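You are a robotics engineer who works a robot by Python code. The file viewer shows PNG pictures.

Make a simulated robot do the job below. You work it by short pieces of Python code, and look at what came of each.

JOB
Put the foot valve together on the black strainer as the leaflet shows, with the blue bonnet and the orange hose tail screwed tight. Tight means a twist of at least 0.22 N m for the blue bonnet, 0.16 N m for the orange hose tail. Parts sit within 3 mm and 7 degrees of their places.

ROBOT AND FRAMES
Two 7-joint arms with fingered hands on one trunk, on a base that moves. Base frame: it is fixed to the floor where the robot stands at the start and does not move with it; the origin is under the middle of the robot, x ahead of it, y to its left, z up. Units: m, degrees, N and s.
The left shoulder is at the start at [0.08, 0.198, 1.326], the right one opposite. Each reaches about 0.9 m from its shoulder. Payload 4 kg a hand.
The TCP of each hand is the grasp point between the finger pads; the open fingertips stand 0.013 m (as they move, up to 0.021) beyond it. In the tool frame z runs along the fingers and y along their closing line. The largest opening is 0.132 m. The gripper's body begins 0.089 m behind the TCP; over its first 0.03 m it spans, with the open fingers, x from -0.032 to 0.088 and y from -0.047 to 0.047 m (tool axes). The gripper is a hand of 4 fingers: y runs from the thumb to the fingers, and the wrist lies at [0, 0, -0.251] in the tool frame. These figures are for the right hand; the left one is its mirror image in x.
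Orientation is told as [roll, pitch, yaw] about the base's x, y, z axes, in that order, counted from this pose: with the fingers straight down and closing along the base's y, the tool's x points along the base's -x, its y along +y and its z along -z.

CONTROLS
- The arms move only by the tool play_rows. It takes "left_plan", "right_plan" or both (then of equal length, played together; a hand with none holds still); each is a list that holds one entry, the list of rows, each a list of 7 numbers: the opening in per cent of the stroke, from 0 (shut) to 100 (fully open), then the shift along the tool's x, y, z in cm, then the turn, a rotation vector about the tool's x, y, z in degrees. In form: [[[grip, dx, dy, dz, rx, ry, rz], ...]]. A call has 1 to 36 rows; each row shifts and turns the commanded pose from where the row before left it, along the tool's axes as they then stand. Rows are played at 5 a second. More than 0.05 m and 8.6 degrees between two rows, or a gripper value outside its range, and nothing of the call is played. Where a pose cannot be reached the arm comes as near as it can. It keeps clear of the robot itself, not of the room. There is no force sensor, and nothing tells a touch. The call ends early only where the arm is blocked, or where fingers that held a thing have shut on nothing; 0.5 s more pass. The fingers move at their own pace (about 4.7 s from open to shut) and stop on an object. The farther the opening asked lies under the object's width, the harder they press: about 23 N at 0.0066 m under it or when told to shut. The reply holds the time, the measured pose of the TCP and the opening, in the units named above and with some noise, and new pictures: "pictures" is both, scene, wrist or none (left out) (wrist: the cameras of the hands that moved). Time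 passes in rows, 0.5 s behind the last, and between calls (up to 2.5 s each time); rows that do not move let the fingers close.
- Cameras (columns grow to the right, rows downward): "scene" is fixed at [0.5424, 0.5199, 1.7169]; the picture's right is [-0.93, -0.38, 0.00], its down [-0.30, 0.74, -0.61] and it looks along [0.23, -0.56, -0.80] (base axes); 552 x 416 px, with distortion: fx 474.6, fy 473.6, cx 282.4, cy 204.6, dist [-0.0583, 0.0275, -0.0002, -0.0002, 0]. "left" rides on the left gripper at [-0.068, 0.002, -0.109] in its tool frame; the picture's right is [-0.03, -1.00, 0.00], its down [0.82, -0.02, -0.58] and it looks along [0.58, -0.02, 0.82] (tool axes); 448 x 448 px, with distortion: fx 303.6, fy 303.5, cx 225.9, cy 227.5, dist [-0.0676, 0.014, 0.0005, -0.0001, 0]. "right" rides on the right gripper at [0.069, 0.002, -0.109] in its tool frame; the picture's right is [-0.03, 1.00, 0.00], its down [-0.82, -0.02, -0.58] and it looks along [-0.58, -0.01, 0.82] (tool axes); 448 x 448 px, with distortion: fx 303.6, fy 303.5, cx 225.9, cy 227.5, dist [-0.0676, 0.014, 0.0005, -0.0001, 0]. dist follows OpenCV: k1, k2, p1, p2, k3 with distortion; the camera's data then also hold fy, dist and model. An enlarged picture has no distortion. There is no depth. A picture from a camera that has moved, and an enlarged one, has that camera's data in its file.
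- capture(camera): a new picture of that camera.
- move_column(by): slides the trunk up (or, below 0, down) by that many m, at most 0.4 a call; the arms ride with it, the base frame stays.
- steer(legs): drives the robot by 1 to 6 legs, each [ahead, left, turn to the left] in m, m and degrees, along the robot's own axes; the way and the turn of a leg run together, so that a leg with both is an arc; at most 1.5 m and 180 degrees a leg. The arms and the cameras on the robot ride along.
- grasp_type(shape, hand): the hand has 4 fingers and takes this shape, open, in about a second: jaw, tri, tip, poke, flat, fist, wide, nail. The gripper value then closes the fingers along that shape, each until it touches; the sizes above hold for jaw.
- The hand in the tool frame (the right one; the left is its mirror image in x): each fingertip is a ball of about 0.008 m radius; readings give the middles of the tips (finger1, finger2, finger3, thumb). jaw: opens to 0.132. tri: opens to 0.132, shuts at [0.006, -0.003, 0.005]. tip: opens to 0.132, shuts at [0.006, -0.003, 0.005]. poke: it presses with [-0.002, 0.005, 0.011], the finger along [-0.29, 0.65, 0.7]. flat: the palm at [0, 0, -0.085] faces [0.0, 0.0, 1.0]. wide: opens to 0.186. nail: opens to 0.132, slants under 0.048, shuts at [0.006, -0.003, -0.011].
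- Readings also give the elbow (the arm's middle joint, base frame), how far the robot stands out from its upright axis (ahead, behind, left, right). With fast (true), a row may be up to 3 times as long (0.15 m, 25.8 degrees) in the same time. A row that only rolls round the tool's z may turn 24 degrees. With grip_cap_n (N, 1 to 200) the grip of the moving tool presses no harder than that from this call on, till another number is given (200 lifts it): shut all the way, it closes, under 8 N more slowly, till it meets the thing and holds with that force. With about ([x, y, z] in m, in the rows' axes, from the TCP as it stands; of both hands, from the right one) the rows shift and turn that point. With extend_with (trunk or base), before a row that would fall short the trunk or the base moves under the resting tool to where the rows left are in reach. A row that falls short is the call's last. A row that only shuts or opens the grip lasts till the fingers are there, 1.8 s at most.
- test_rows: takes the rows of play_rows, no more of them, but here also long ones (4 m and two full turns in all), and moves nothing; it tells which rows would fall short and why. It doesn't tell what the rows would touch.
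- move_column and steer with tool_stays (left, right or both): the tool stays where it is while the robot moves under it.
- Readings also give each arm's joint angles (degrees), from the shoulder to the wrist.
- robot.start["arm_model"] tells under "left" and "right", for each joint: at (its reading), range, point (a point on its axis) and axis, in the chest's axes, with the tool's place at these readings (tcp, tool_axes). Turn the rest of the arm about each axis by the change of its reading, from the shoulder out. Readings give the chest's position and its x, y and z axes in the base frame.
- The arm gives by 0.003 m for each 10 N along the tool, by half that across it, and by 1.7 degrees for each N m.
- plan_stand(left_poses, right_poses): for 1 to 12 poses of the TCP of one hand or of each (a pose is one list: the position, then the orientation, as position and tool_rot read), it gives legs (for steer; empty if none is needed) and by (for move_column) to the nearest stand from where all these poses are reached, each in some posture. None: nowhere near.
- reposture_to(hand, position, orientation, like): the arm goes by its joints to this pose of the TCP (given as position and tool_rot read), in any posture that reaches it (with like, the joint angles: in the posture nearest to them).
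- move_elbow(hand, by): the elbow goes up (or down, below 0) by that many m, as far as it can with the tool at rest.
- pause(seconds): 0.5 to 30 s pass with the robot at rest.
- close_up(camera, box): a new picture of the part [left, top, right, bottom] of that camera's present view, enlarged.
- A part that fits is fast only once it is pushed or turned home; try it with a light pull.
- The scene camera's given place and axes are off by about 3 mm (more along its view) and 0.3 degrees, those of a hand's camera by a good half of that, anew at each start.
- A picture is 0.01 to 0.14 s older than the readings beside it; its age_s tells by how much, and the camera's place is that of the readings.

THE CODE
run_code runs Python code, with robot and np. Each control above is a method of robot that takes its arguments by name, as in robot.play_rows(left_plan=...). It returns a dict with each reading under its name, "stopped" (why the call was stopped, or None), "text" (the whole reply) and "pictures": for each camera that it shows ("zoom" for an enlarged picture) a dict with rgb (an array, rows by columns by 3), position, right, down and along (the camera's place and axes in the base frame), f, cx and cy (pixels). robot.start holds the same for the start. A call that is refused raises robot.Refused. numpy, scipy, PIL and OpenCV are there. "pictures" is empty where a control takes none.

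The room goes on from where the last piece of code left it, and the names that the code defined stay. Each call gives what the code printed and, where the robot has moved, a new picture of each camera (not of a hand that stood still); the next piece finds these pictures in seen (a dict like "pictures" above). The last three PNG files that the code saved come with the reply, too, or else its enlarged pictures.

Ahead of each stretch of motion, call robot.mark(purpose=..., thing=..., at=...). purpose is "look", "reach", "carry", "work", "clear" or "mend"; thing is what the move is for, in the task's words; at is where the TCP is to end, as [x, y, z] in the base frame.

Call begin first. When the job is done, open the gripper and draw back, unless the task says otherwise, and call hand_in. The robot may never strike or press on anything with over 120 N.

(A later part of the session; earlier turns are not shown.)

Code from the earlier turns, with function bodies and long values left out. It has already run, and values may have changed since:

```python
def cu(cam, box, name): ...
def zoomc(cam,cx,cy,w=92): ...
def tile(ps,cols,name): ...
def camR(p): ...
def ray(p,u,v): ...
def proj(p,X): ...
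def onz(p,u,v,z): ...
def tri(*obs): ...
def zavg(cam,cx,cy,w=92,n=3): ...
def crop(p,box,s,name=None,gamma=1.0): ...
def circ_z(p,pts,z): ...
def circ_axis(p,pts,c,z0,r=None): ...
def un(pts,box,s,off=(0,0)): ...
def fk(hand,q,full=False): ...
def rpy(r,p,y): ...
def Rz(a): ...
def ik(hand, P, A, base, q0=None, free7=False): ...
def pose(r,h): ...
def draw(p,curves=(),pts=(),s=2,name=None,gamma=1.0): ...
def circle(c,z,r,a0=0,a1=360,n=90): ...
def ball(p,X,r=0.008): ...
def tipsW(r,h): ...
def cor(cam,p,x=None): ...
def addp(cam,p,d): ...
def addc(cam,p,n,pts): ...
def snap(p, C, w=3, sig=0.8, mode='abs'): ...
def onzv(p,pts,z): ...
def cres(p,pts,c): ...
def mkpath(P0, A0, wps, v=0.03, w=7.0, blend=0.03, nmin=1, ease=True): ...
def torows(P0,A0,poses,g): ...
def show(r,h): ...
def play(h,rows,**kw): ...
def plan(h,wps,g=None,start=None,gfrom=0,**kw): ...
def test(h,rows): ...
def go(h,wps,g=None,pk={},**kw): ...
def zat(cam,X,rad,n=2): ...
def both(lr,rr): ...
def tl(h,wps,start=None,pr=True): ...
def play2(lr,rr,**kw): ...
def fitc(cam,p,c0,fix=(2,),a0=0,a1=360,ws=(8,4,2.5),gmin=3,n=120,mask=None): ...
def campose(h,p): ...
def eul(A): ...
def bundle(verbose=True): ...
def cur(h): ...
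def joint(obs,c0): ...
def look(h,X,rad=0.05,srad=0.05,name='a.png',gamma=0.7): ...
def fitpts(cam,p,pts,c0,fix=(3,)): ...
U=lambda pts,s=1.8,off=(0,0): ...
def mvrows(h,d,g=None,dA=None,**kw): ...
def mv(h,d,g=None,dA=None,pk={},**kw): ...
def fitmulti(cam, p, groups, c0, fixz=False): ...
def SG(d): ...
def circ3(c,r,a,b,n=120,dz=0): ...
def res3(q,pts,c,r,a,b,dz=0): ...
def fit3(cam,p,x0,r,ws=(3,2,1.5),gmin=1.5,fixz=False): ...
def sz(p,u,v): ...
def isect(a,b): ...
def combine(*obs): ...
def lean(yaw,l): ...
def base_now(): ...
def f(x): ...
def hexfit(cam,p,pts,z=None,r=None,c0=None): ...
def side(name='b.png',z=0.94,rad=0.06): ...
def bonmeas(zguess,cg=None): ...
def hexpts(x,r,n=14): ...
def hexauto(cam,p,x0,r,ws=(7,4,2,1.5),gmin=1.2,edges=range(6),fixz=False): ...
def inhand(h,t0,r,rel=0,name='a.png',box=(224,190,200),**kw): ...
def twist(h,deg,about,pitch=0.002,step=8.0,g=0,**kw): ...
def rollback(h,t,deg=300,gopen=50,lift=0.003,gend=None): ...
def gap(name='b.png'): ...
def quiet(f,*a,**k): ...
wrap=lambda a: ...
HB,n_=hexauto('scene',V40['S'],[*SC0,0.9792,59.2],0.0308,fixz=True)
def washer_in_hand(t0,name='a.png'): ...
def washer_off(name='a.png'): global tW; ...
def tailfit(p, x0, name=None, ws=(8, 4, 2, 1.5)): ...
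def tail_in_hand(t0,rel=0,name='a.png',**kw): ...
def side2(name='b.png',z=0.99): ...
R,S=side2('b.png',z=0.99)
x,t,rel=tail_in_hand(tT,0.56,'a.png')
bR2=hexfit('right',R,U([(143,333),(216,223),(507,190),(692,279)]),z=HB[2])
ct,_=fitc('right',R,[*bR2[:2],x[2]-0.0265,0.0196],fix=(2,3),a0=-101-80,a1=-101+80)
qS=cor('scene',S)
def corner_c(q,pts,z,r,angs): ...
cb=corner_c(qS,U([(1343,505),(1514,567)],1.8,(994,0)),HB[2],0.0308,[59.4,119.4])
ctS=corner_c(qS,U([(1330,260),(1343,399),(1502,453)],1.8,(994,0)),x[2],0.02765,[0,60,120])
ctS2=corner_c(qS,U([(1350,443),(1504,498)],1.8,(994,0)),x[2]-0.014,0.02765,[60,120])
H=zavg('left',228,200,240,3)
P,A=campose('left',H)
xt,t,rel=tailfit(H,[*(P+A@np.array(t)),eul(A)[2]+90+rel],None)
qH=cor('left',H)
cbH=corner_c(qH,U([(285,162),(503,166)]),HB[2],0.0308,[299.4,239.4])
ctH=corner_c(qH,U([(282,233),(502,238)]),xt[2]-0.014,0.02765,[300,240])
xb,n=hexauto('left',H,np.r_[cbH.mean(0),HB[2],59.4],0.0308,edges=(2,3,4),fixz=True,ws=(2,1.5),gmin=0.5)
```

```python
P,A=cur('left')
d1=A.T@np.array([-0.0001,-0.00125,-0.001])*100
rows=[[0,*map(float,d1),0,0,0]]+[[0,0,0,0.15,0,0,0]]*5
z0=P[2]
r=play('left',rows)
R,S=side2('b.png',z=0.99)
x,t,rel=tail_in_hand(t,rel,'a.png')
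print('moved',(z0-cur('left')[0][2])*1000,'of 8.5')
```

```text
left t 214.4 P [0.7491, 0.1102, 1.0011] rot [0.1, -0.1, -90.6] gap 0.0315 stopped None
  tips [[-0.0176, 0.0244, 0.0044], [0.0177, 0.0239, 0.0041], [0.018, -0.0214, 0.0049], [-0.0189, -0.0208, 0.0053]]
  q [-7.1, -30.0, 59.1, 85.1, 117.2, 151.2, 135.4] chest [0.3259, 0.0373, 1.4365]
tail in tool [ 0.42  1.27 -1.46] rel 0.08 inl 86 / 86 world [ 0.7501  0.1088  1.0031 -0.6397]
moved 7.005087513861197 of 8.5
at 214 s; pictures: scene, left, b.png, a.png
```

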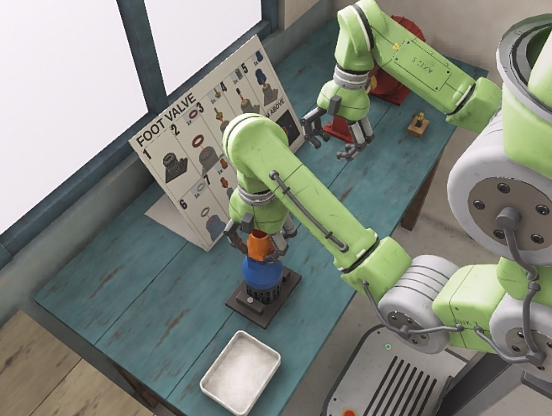

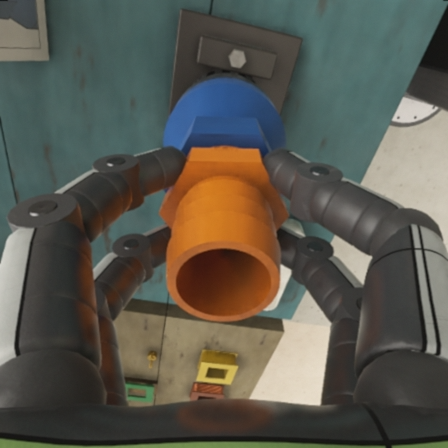

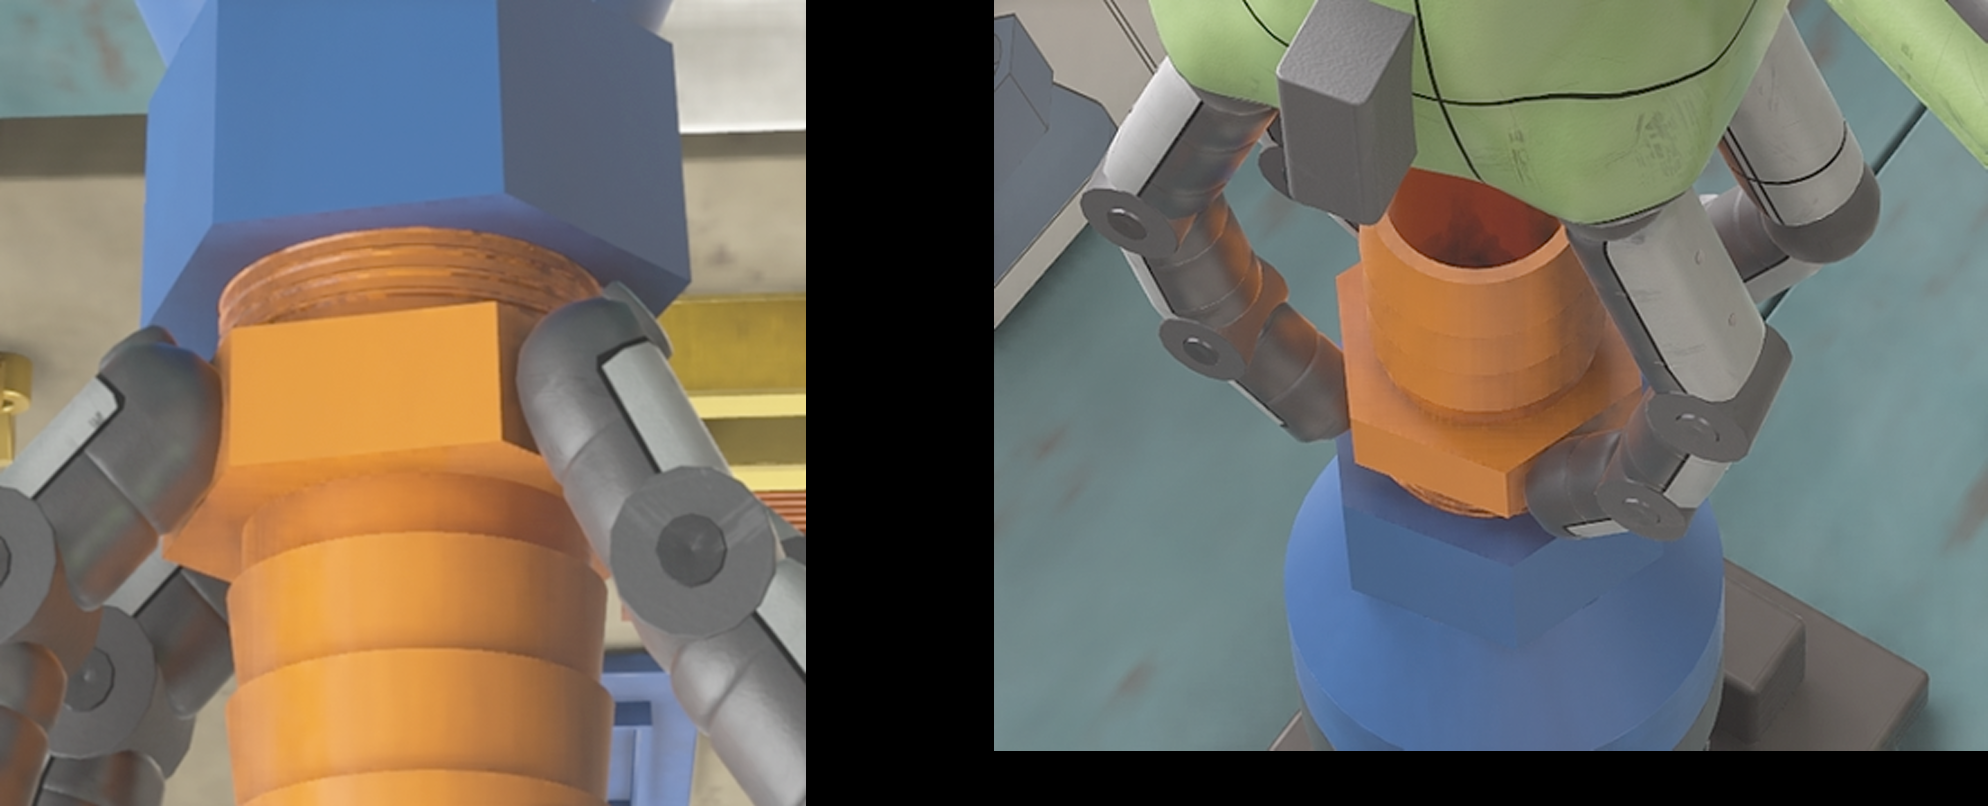

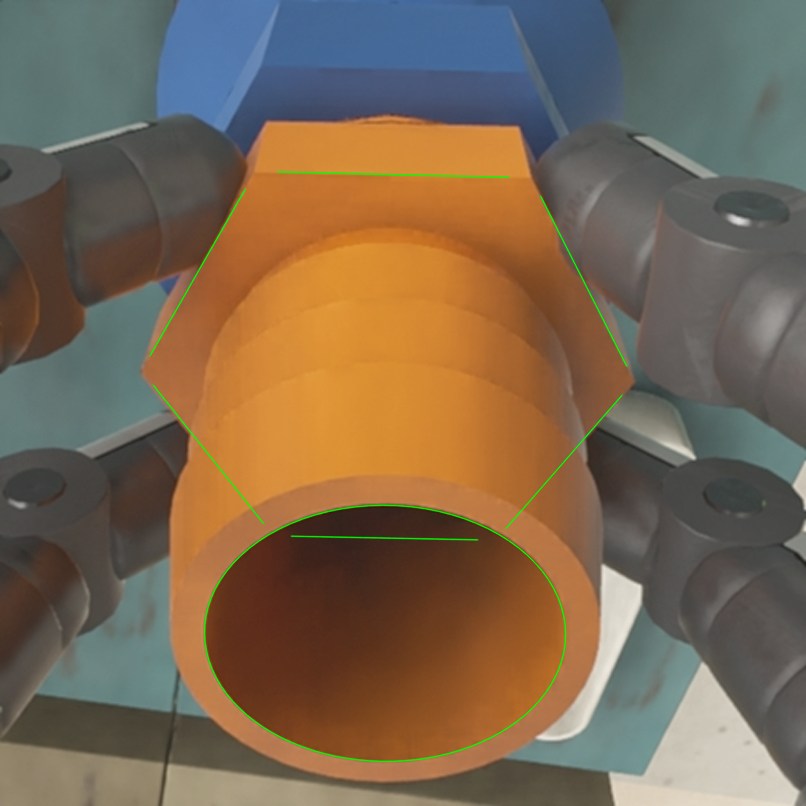

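```python
def rel_off(t,rel,name='a.png'):
    H=zavg('left',228,200,240,3);P,A=campose('left',H);qH=cor('left',H)
    xt,t,rel=tailfit(H,[*(P+A@np.array(t)),eul(A)[2]+90+rel],None)
    az=np.degrees(np.arctan2(*(qH['position'][:2]-HB[:2])[::-1]))
    ed=[k for k in range(6) if abs(wrap(HB[3]+60*k+30-az))<75]
    best=None
    for dx in (-0.001,0,0.001):
        for dy in (-0.001,0,0.001):
            try: xb,n=hexauto('left',H,HB+np.array([dx,dy,0,0]),0.0308,edges=ed,fixz=True,ws=(3,2,1.5),gmin=0.5)
            except Exception: continue
            if best is None or n>best[1]: best=(xb,n)
    xb,n=best;print('bonnet',xb,n,'tail-bonnet mm',((xt[:3]-xb[:3])*1000).round(2))
    draw(qH,hexpts(xb,0.0308)+hexpts(xt,0.02765),s=1.8,name=name,gamma=.7)
    return xt,t,rel,xb
xt,t,rel,xb=rel_off(t,rel)
qR=cor('right',R)
cb=corner_c(qR,U([(214,223),(505,191),(690,280)]),HB[2],0.0308,[299.4,239.4,179.4]);print(cb)
ct=corner_c(qR,U([(231,327),(496,302)]),xt[2]-0.014,0.02765,[299.4,239.4]);print(ct)
ct2=corner_c(qR,U([(231,465),(501,441)]),xt[2],0.02765,[299.4,239.4]);print(ct2)
qS=cor('scene',S)
cbS=corner_c(qS,U([(1343,505),(1514,567)],1.8,(994,0)),HB[2],0.0308,[59.4,119.4]);print(cbS)
ctS=corner_c(qS,U([(1336,277),(1349,418),(1507,472)],1.8,(994,0)),xt[2],0.02765,[-0.6,59.4,119.4]);print(ctS)
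print(combine((R['position'],ct.mean(0)-cb.mean(0)),(S['position'],ctS.mean(0)-cbS.mean(0)))*1000)
```

```text
tail in tool [ 0.39  1.28 -1.47] rel 0.24 inl 84 / 85 world [ 0.7501  0.1088  1.0031 -0.4774]
bonnet [ 0.7499  0.1087  0.9792 59.9977] 26 tail-bonnet mm [ 0.2   0.13 23.9 ]
[[0.7495 0.1122]
 [0.7493 0.1119]
 [0.7495 0.1122]]
[[0.7499 0.1128]
 [0.7498 0.1132]]
[[0.7498 0.1133]
 [0.7499 0.1136]]
[[0.7502 0.1099]
 [0.75   0.1097]]
[[0.7504 0.1098]
 [0.7505 0.1098]
 [0.7503 0.1092]]
[ 0.2392 -0.137 ]
at 214 s; pictures: a.png
```

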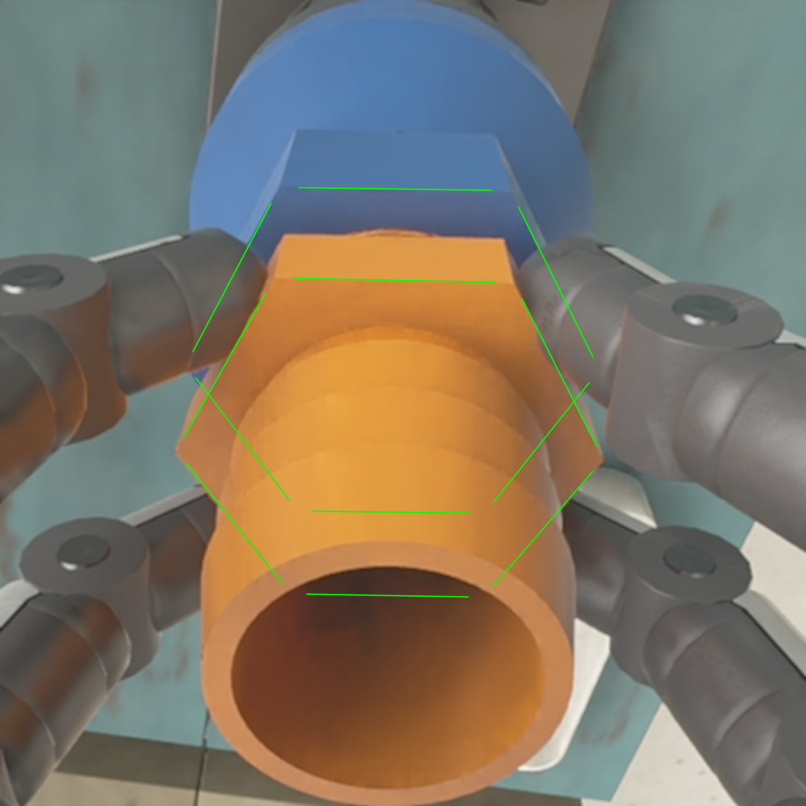

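```python
robot.mark(purpose='work',thing='orange hose tail',at=[0.7491,0.1102,0.999])
P0,A0=cur('left');y0=eul(A0)[2]
rows=[[0,0,0,0.1,0,0,0]]*2+[[0,0,0,0.25*10/360,0,0,10]]*12
tt=robot.test_rows(left_plan=[rows])['text'];assert 'every row is in reach' in tt,tt
r=play('left',rows,about=[float(t[0]),float(t[1]),0.0])
P,A=cur('left');print('dz',(P[2]-P0[2])*1000,'lag',wrap(eul(A)[2]-(y0-120)))
R0=R
R,S=side2('b.png',z=0.99)
xt,t,rel,xb=rel_off(t,rel)
```

```text
left t 217.7 P [0.7509, 0.1107, 1.0001] rot [0.3, 0.1, 149.6] gap 0.0315 stopped None
  tips [[-0.0176, 0.0244, 0.0044], [0.0177, 0.0239, 0.0041], [0.018, -0.0214, 0.0049], [-0.0189, -0.0208, 0.0053]]
  q [-6.7, -42.3, 81.0, 67.1, 130.5, 134.2, 28.2] chest [0.3258, 0.037, 1.4368]
dz -0.49641860297100493 lag 0.3369372697968629
Traceback (most recent call last):
  File "code113", line 10, in <module>
    xt,t,rel,xb=rel_off(t,rel)
                ~~~~~~~^^^^^^^
  File "code112", line 4, in rel_off
    xt,t,rel=tailfit(H,[*(P+A@np.array(t)),eul(A)[2]+90+rel],None)
                                           ~~~^^^
  File "code31", line 7, in eul
    def eul(A): return Rot.from_matrix(A@R0.T).as_euler('xyz',degrees=True)
                                         ^^^^
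AttributeError: 'dict' object has no attribute 'T'
at 218 s; pictures: scene, left, b.png
```

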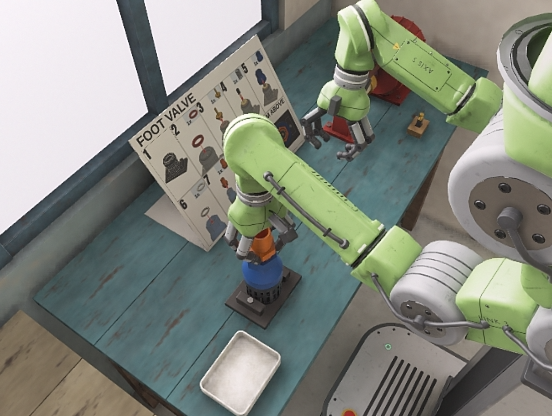

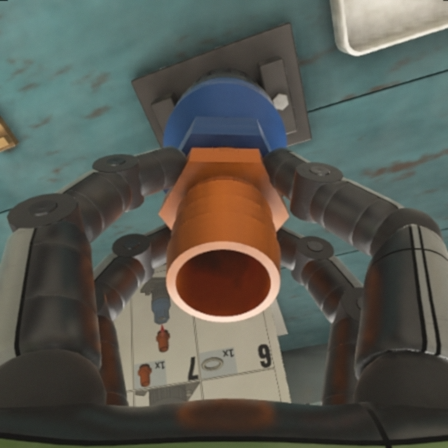

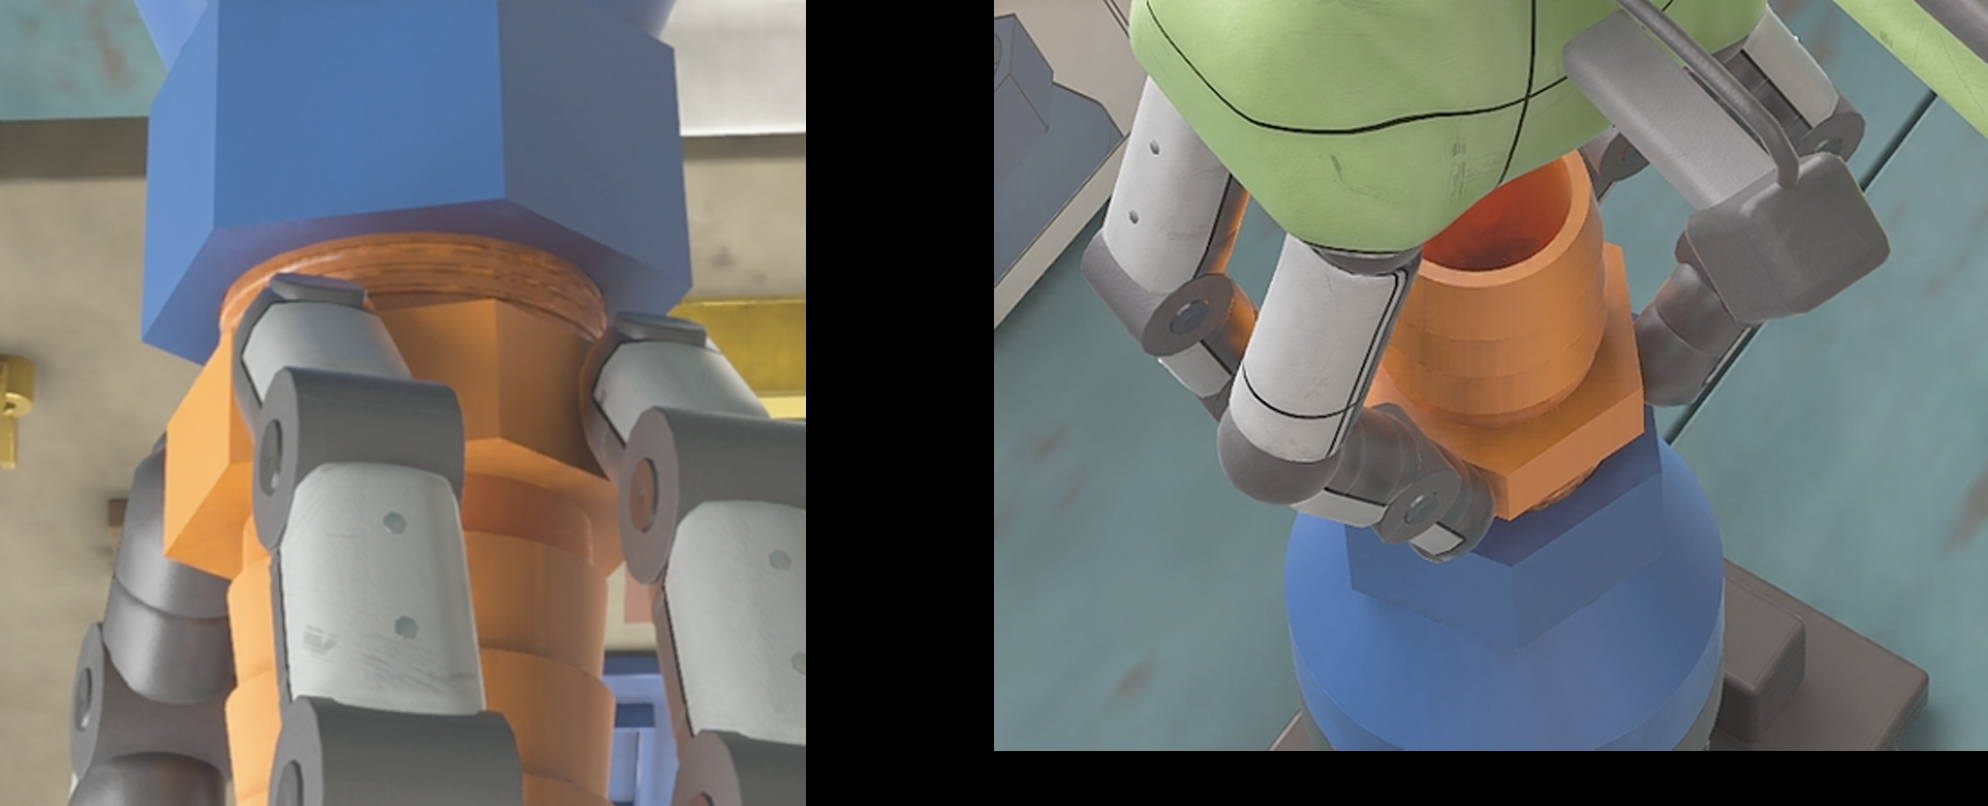

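```python
R0=np.diag([-1.,1.,-1.])
P,A=cur('left');print(P,eul(A))
xt,t,rel,xb=rel_off(t,rel)
for d in (180,195,210):
    n=int(np.ceil(d/12));print(d,robot.test_rows(left_plan=[[[0,0,0,0.25*d/n/360,0,0,d/n]]*n])['text'][:200])
```

```text
[0.7492 0.1111 1.001 ] [  0.263   -0.0372 149.6507]
tail in tool [ 0.44  1.26 -1.63] rel 0.66 inl 88 / 90 world [  0.7484   0.1099   1.0029 240.3314]
bonnet [ 0.7484  0.11    0.9792 59.716 ] 24 tail-bonnet mm [ 0.01 -0.04 23.73]
180 every row is in reach
left fingertips at the last pose, as now bent (base frame): [[0.778, 0.123, 0.992], [0.747, 0.141, 0.991], [0.724, 0.102, 0.991], [0.756, 0.084, 0.991]]
195 every row is in reach
left fingertips at the last pose, as now bent (base frame): [[0.78, 0.116, 0.991], [0.755, 0.141, 0.991], [0.722, 0.109, 0.99], [0.749, 0.083, 0.99]]
210 every row is in reach
left fingertips at the last pose, as now bent (base frame): [[0.78, 0.108, 0.991], [0.763, 0.139, 0.991], [0.723, 0.117, 0.99], [0.742, 0.085, 0.99]]
at 218 s; pictures: scene, a.png
```

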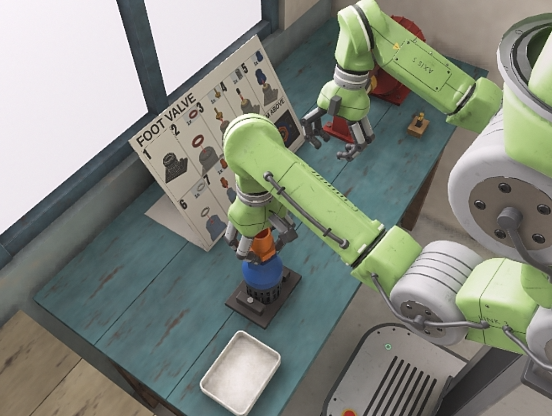

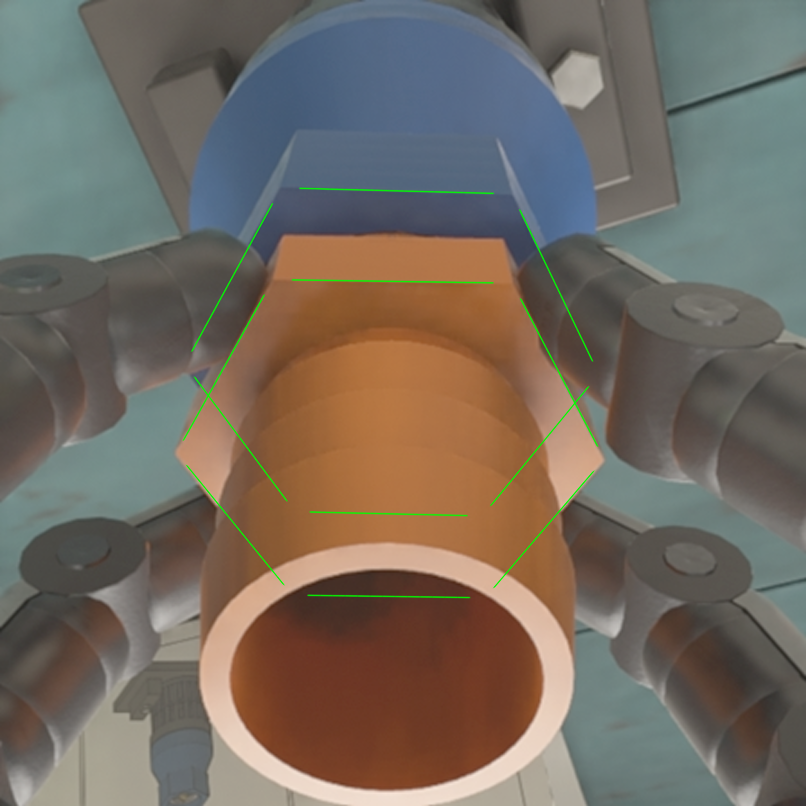

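```python
P0,A0=cur('left');y0=eul(A0)[2]
r=twist('left',180,t,pitch=0.0024,step=12)
P,A=cur('left');print('dz',(P[2]-P0[2])*1000,'lag',wrap(eul(A)[2]-(y0-180)))
R,S=side2('b.png',z=0.99)
xt,t,rel,xb=rel_off(t,rel)
```

```text
left t 221.3 P [0.7497, 0.1084, 0.999] rot [0.0, -0.3, -30.2] gap 0.0318 stopped None
  tips [[-0.0176, 0.0244, 0.0044], [0.0177, 0.0239, 0.0041], [0.018, -0.0214, 0.0049], [-0.0189, -0.0208, 0.0053]]
  q [-7.2, -46.4, 88.9, 61.0, 133.3, 129.7, -148.0] chest [0.3242, 0.0382, 1.4299]
dz -1.863578461974713 lag 0.18664312394861327
tail in tool [ 0.41  1.23 -1.91] rel 0.34 inl 87 / 88 world [ 0.7496  0.1094  1.0011 60.1925]
bonnet [ 0.7507  0.111   0.9792 59.4022] 29 tail-bonnet mm [-1.1  -1.65 21.89]
at 221 s; pictures: scene, left, b.png, a.png
```

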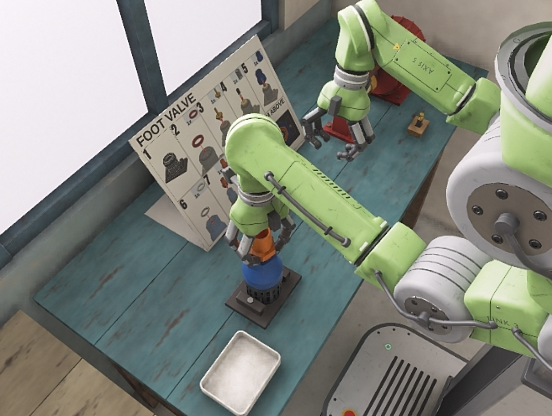

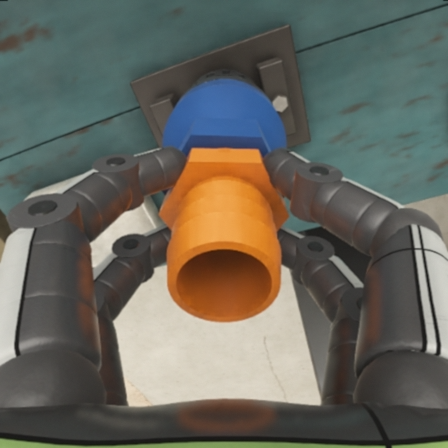

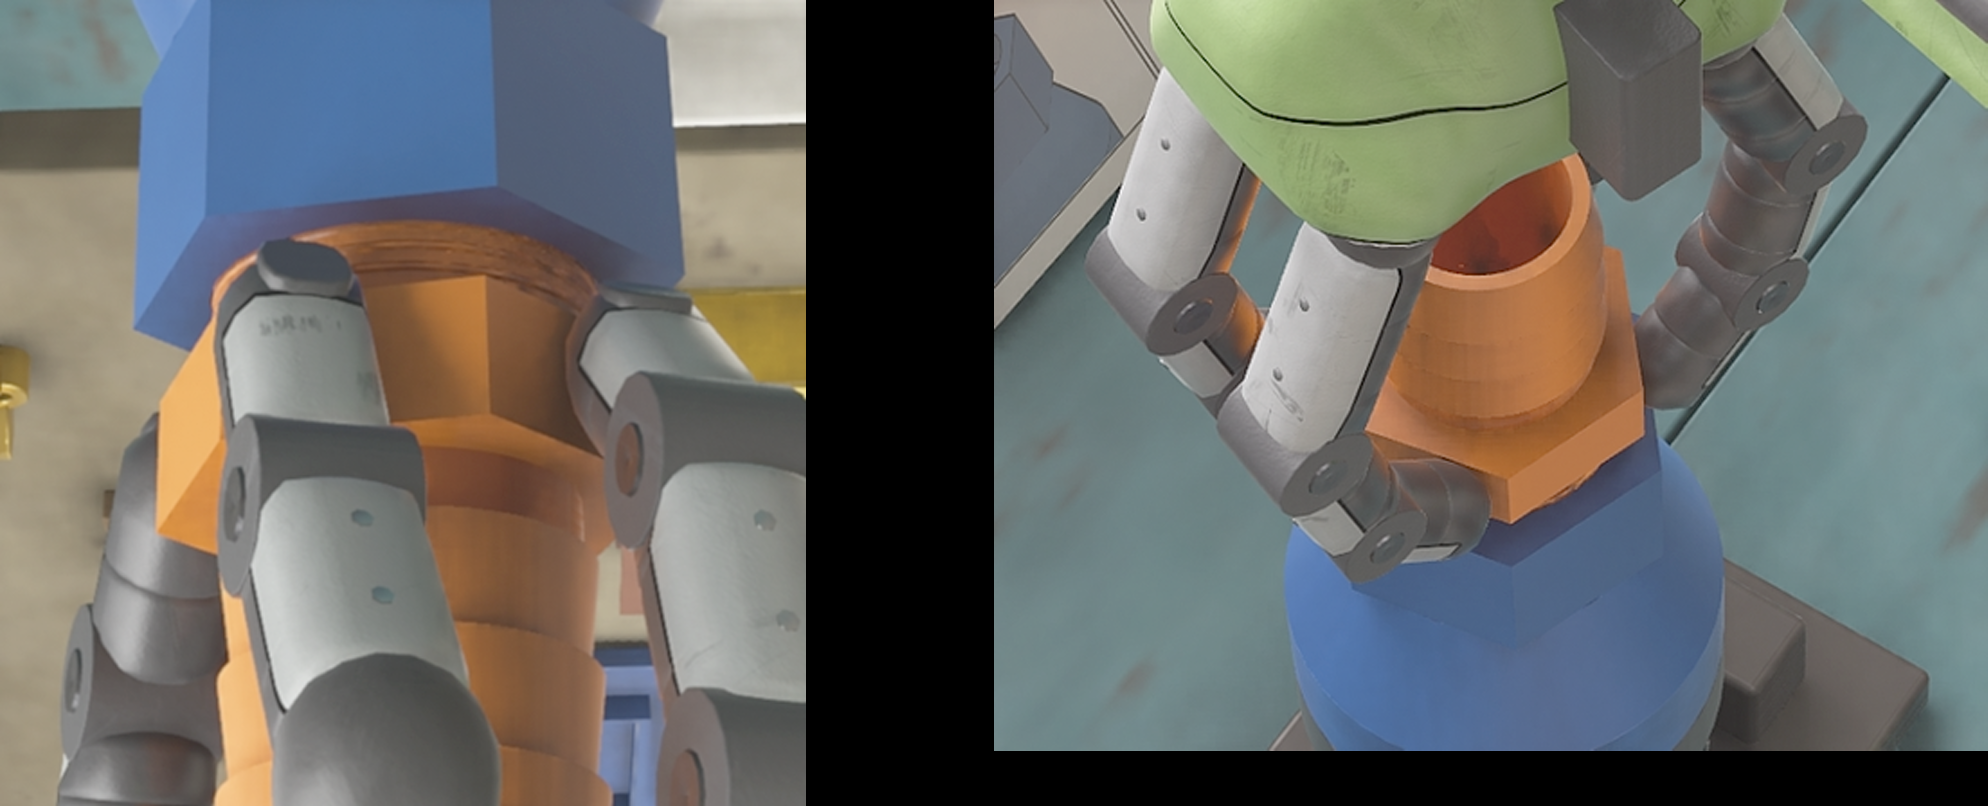

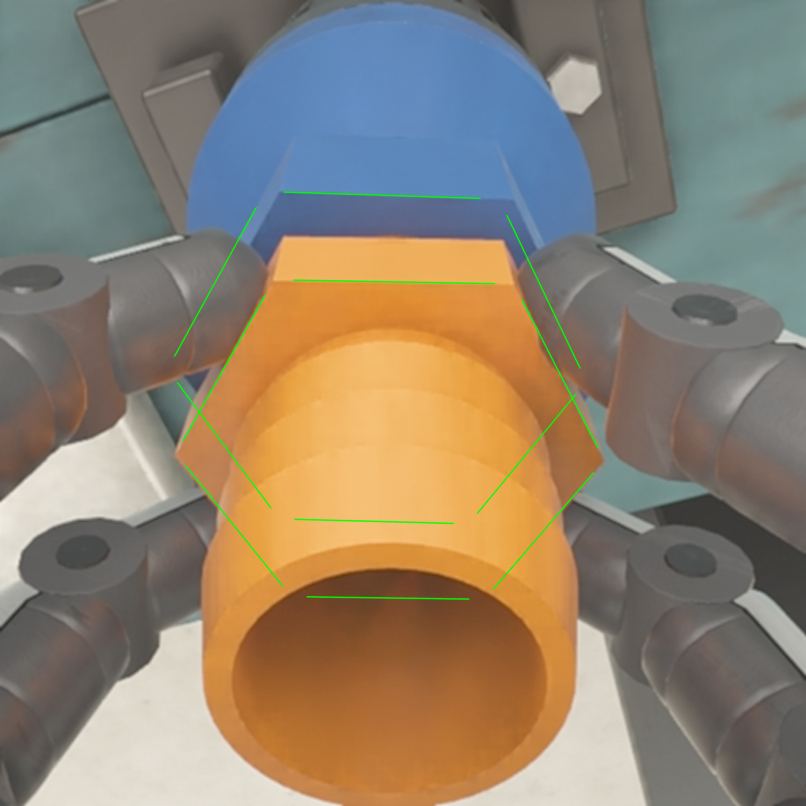

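```python
def rollback2(h,t,deg=300,gopen=43,lift=0.0,up=0.0):
    rows=([[0,0,0,-lift*100,0,0,0]] if lift else [])+[[gopen,0,0,0,0,0,0]]
    n=int(np.ceil(deg/20));rr=[[gopen,0,0,0,0,0,-deg/n] for _ in range(n)]
    rr[0][1]=float(t[0])*100;rr[0][2]=float(t[1])*100;rr[1][3]=-up*100
    rows+=rr
    tt=robot.test_rows(**{h+'_plan':[rows]})['text'];assert 'every row is in reach' in tt,tt
    return play(h,rows)
TOT=300
robot.mark(purpose='work',thing='orange hose tail',at=[0.7502,0.110,1.001])
r=rollback2('left',t,lift=0.0033,up=0.0017)
R,S=side2('b.png',z=0.99)
P,A=cur('left')
xt,t,rel=tail_in_hand(A.T@(np.r_[HB[:2],1.001]-P),0.3,'a.png')
```

```text
left t 226.4 P [0.7507, 0.1105, 1.0009] rot [-0.2, -0.1, -90.3] gap 0.057 stopped None
  tips [[-0.0184, 0.036, 0.0052], [0.0172, 0.0375, 0.005], [0.0174, -0.0356, 0.0051], [-0.0188, -0.0366, 0.0046]]
  q [-6.9, -28.5, 57.0, 86.2, 115.4, 153.5, 133.7] chest [0.3263, 0.0368, 1.4353]
tail in tool [-0.03  0.08 -0.03] rel 0.39 inl 89 / 89 world [0.7504 0.1095 1.0012 0.1946]
at 226 s; pictures: scene, left, b.png, a.png
```

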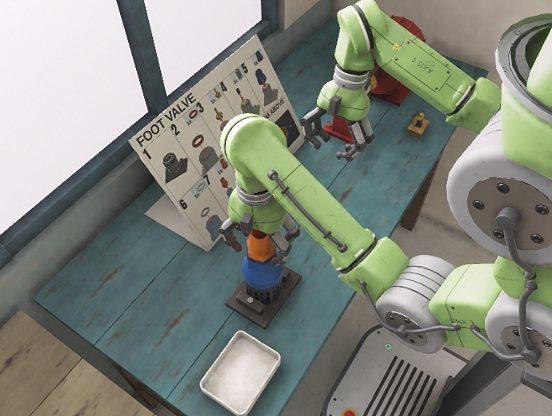

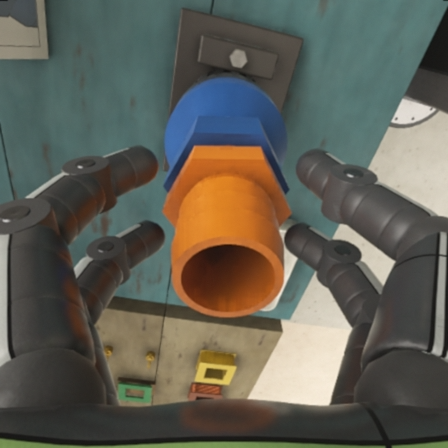

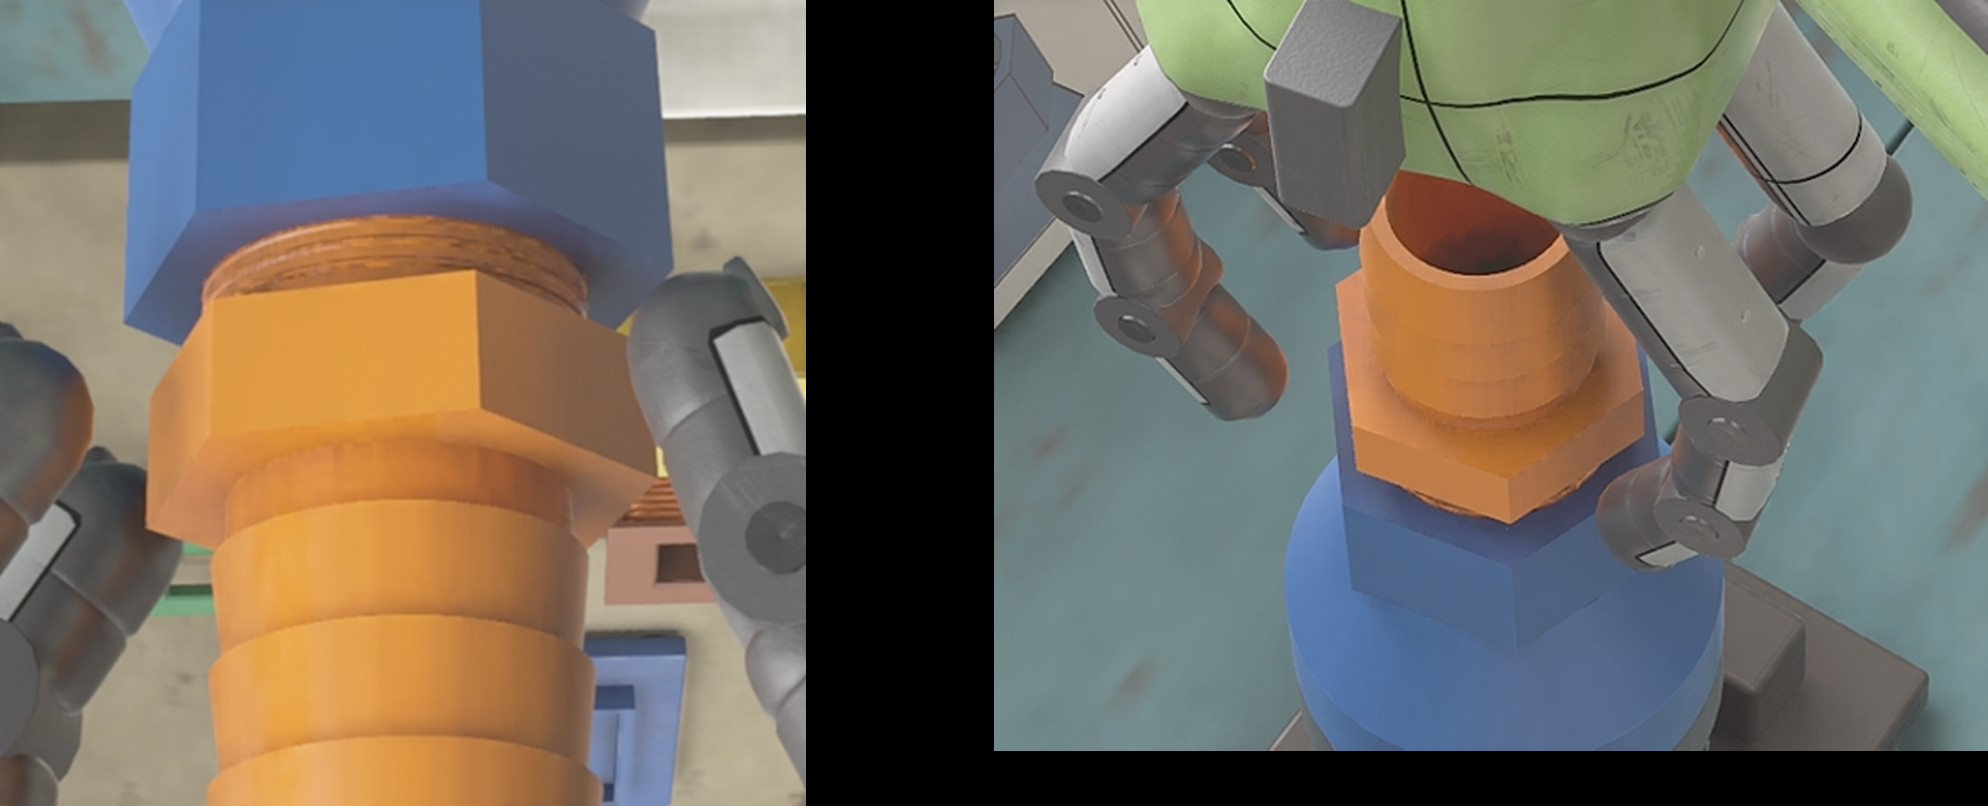

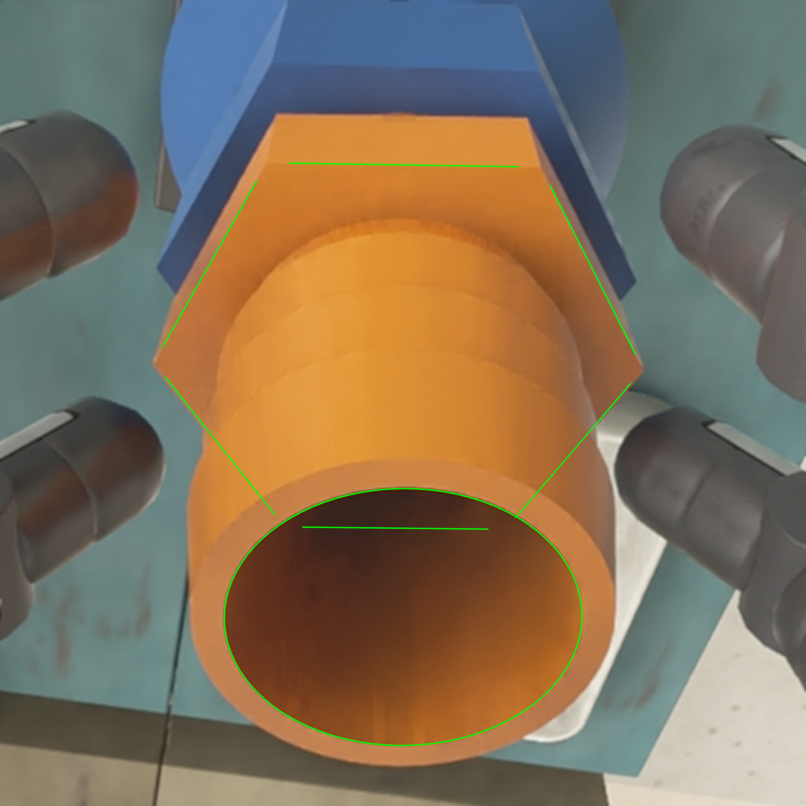

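```python
def stroke(t,deg,pitch=0.0022,step=15,pre=None):
    P0,A0=cur('left');y0=eul(A0)[2];n=int(np.ceil(deg/step))
    rows=(pre or [])+[[0,0,0,0,0,0,0]]+[[0,0,0,pitch*100*deg/n/360,0,0,deg/n]]*n
    tt=robot.test_rows(left_plan=[rows])['text'];assert 'every row is in reach' in tt,tt
    r=play('left',rows,about=[float(t[0]),float(t[1]),0.0])
    P,A=cur('left');print('dz %.2f'%((P[2]-P0[2])*1000),'lag %.2f'%wrap(eul(A)[2]-(y0-deg)));return r
robot.mark(purpose='work',thing='orange hose tail',at=[0.7502,0.110,0.999])
r=stroke(t,300);TOT+=300
R,S=side2('b.png',z=0.99)
xt,t,rel=tail_in_hand(t,rel,'a.png')
```

```text
left t 232.1 P [0.7497, 0.1103, 0.9982] rot [-0.2, 0.1, -30.8] gap 0.0323 stopped None
  tips [[-0.0181, 0.0229, 0.0053], [0.0178, 0.0236, 0.0052], [0.0177, -0.0235, 0.0055], [-0.0189, -0.0239, 0.0037]]
  q [-7.0, -49.9, 95.9, 54.5, 136.1, 125.2, -146.0] chest [0.3255, 0.0374, 1.4277]
dz -3.33 lag -0.54
tail in tool [ 0.14  0.23 -1.17] rel 0.65 inl 83 / 86 world [ 0.7498  0.1086  0.9988 59.8989]
at 232 s; pictures: scene, left, b.png, a.png
```

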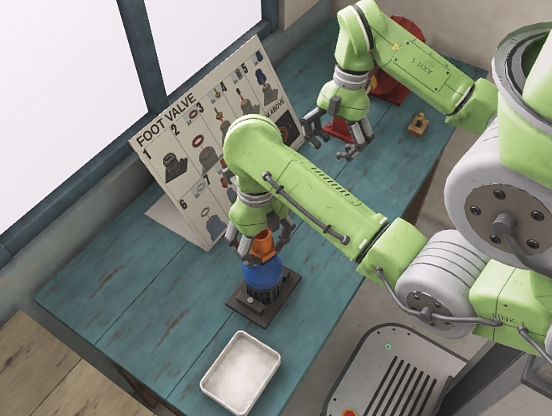

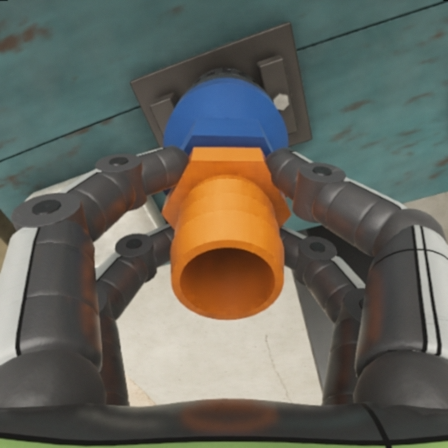

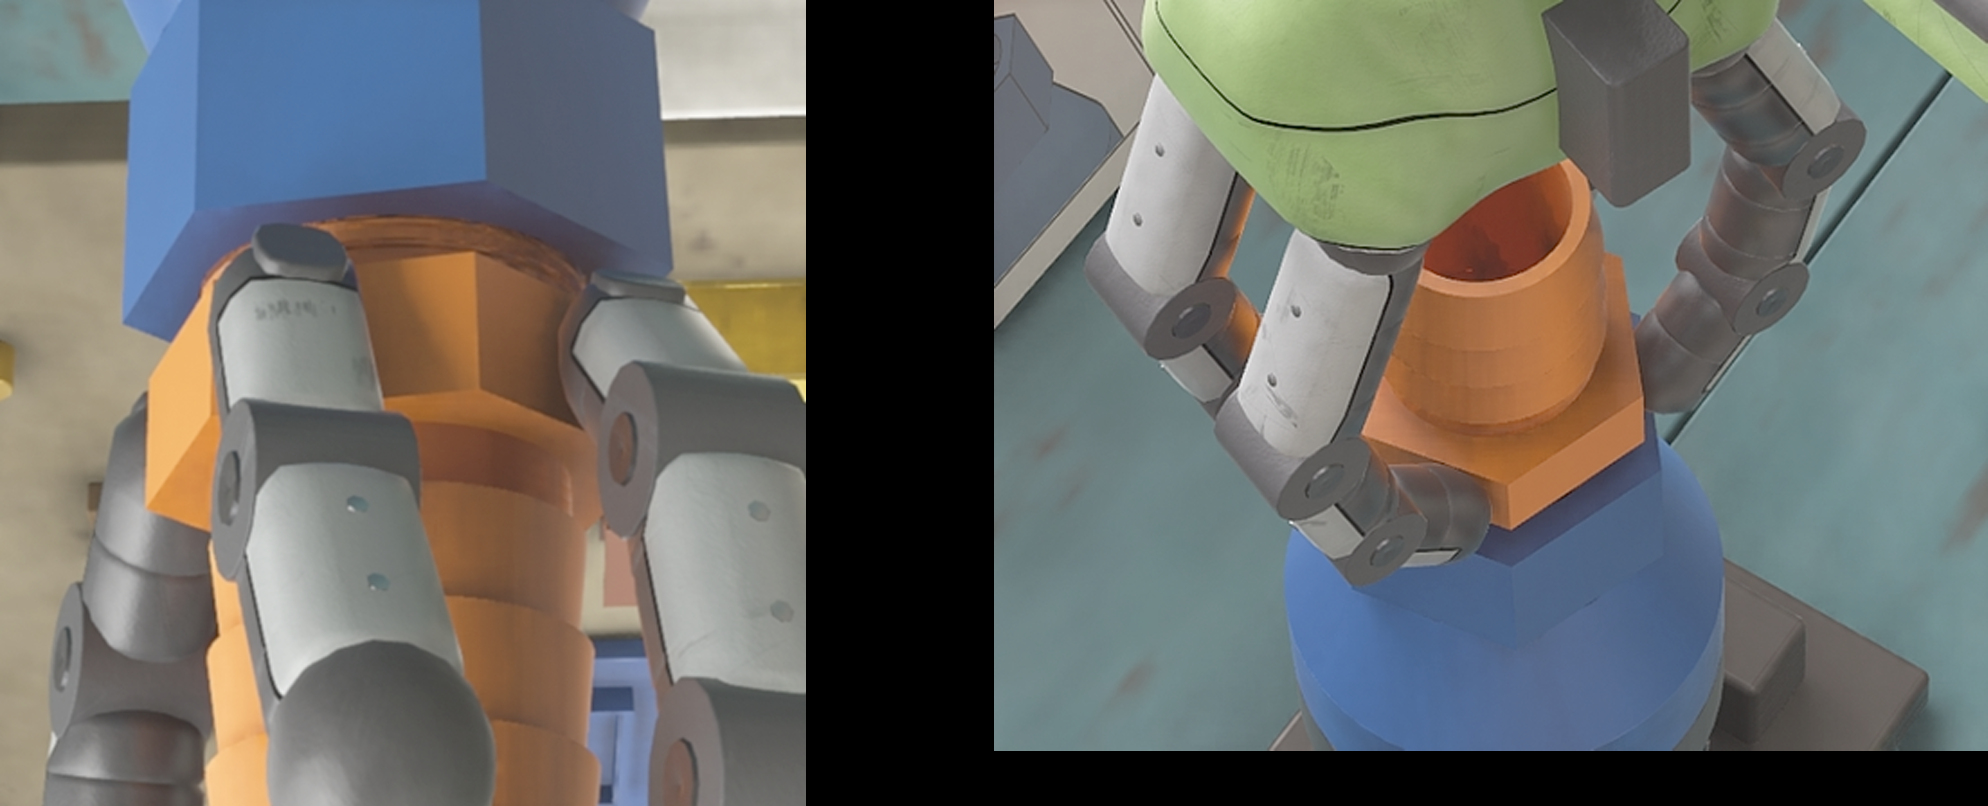

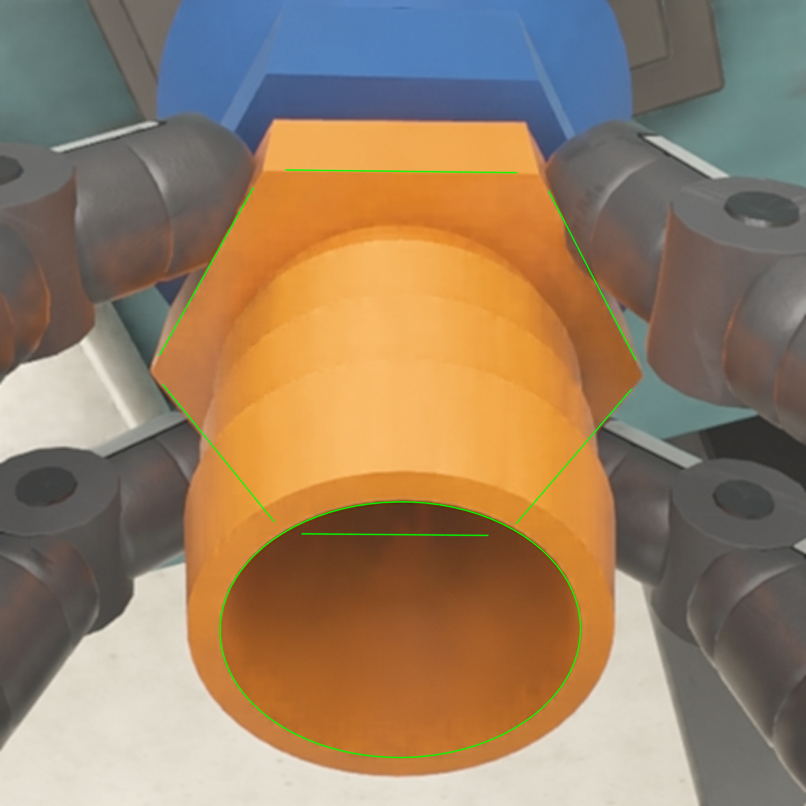

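```python
robot.mark(purpose='work',thing='orange hose tail',at=[0.7502,0.110,0.9995])
r=rollback2('left',t,lift=0.0,up=0.0012)
R,S=side2('b.png',z=0.99)
P,A=cur('left')
xt,t,rel=tail_in_hand(A.T@(np.r_[HB[:2],0.999]-P),0.3,'a.png')
```

```text
left t 236.8 P [0.7503, 0.1105, 1.0005] rot [-0.2, 0.0, -89.9] gap 0.0564 stopped None
  tips [[-0.0188, 0.0358, 0.0047], [0.0182, 0.036, 0.005], [0.0174, -0.0362, 0.0056], [-0.0183, -0.036, 0.005]]
  q [-7.0, -22.9, 47.6, 93.5, 104.9, 164.8, 123.6] chest [0.3256, 0.0366, 1.4316]
tail in tool [-0.37  0.55  1.49] rel -0.13 inl 90 / 90 world [ 0.749   0.1094  0.9977 -0.2019]
at 237 s; pictures: scene, left, b.png, a.png
```

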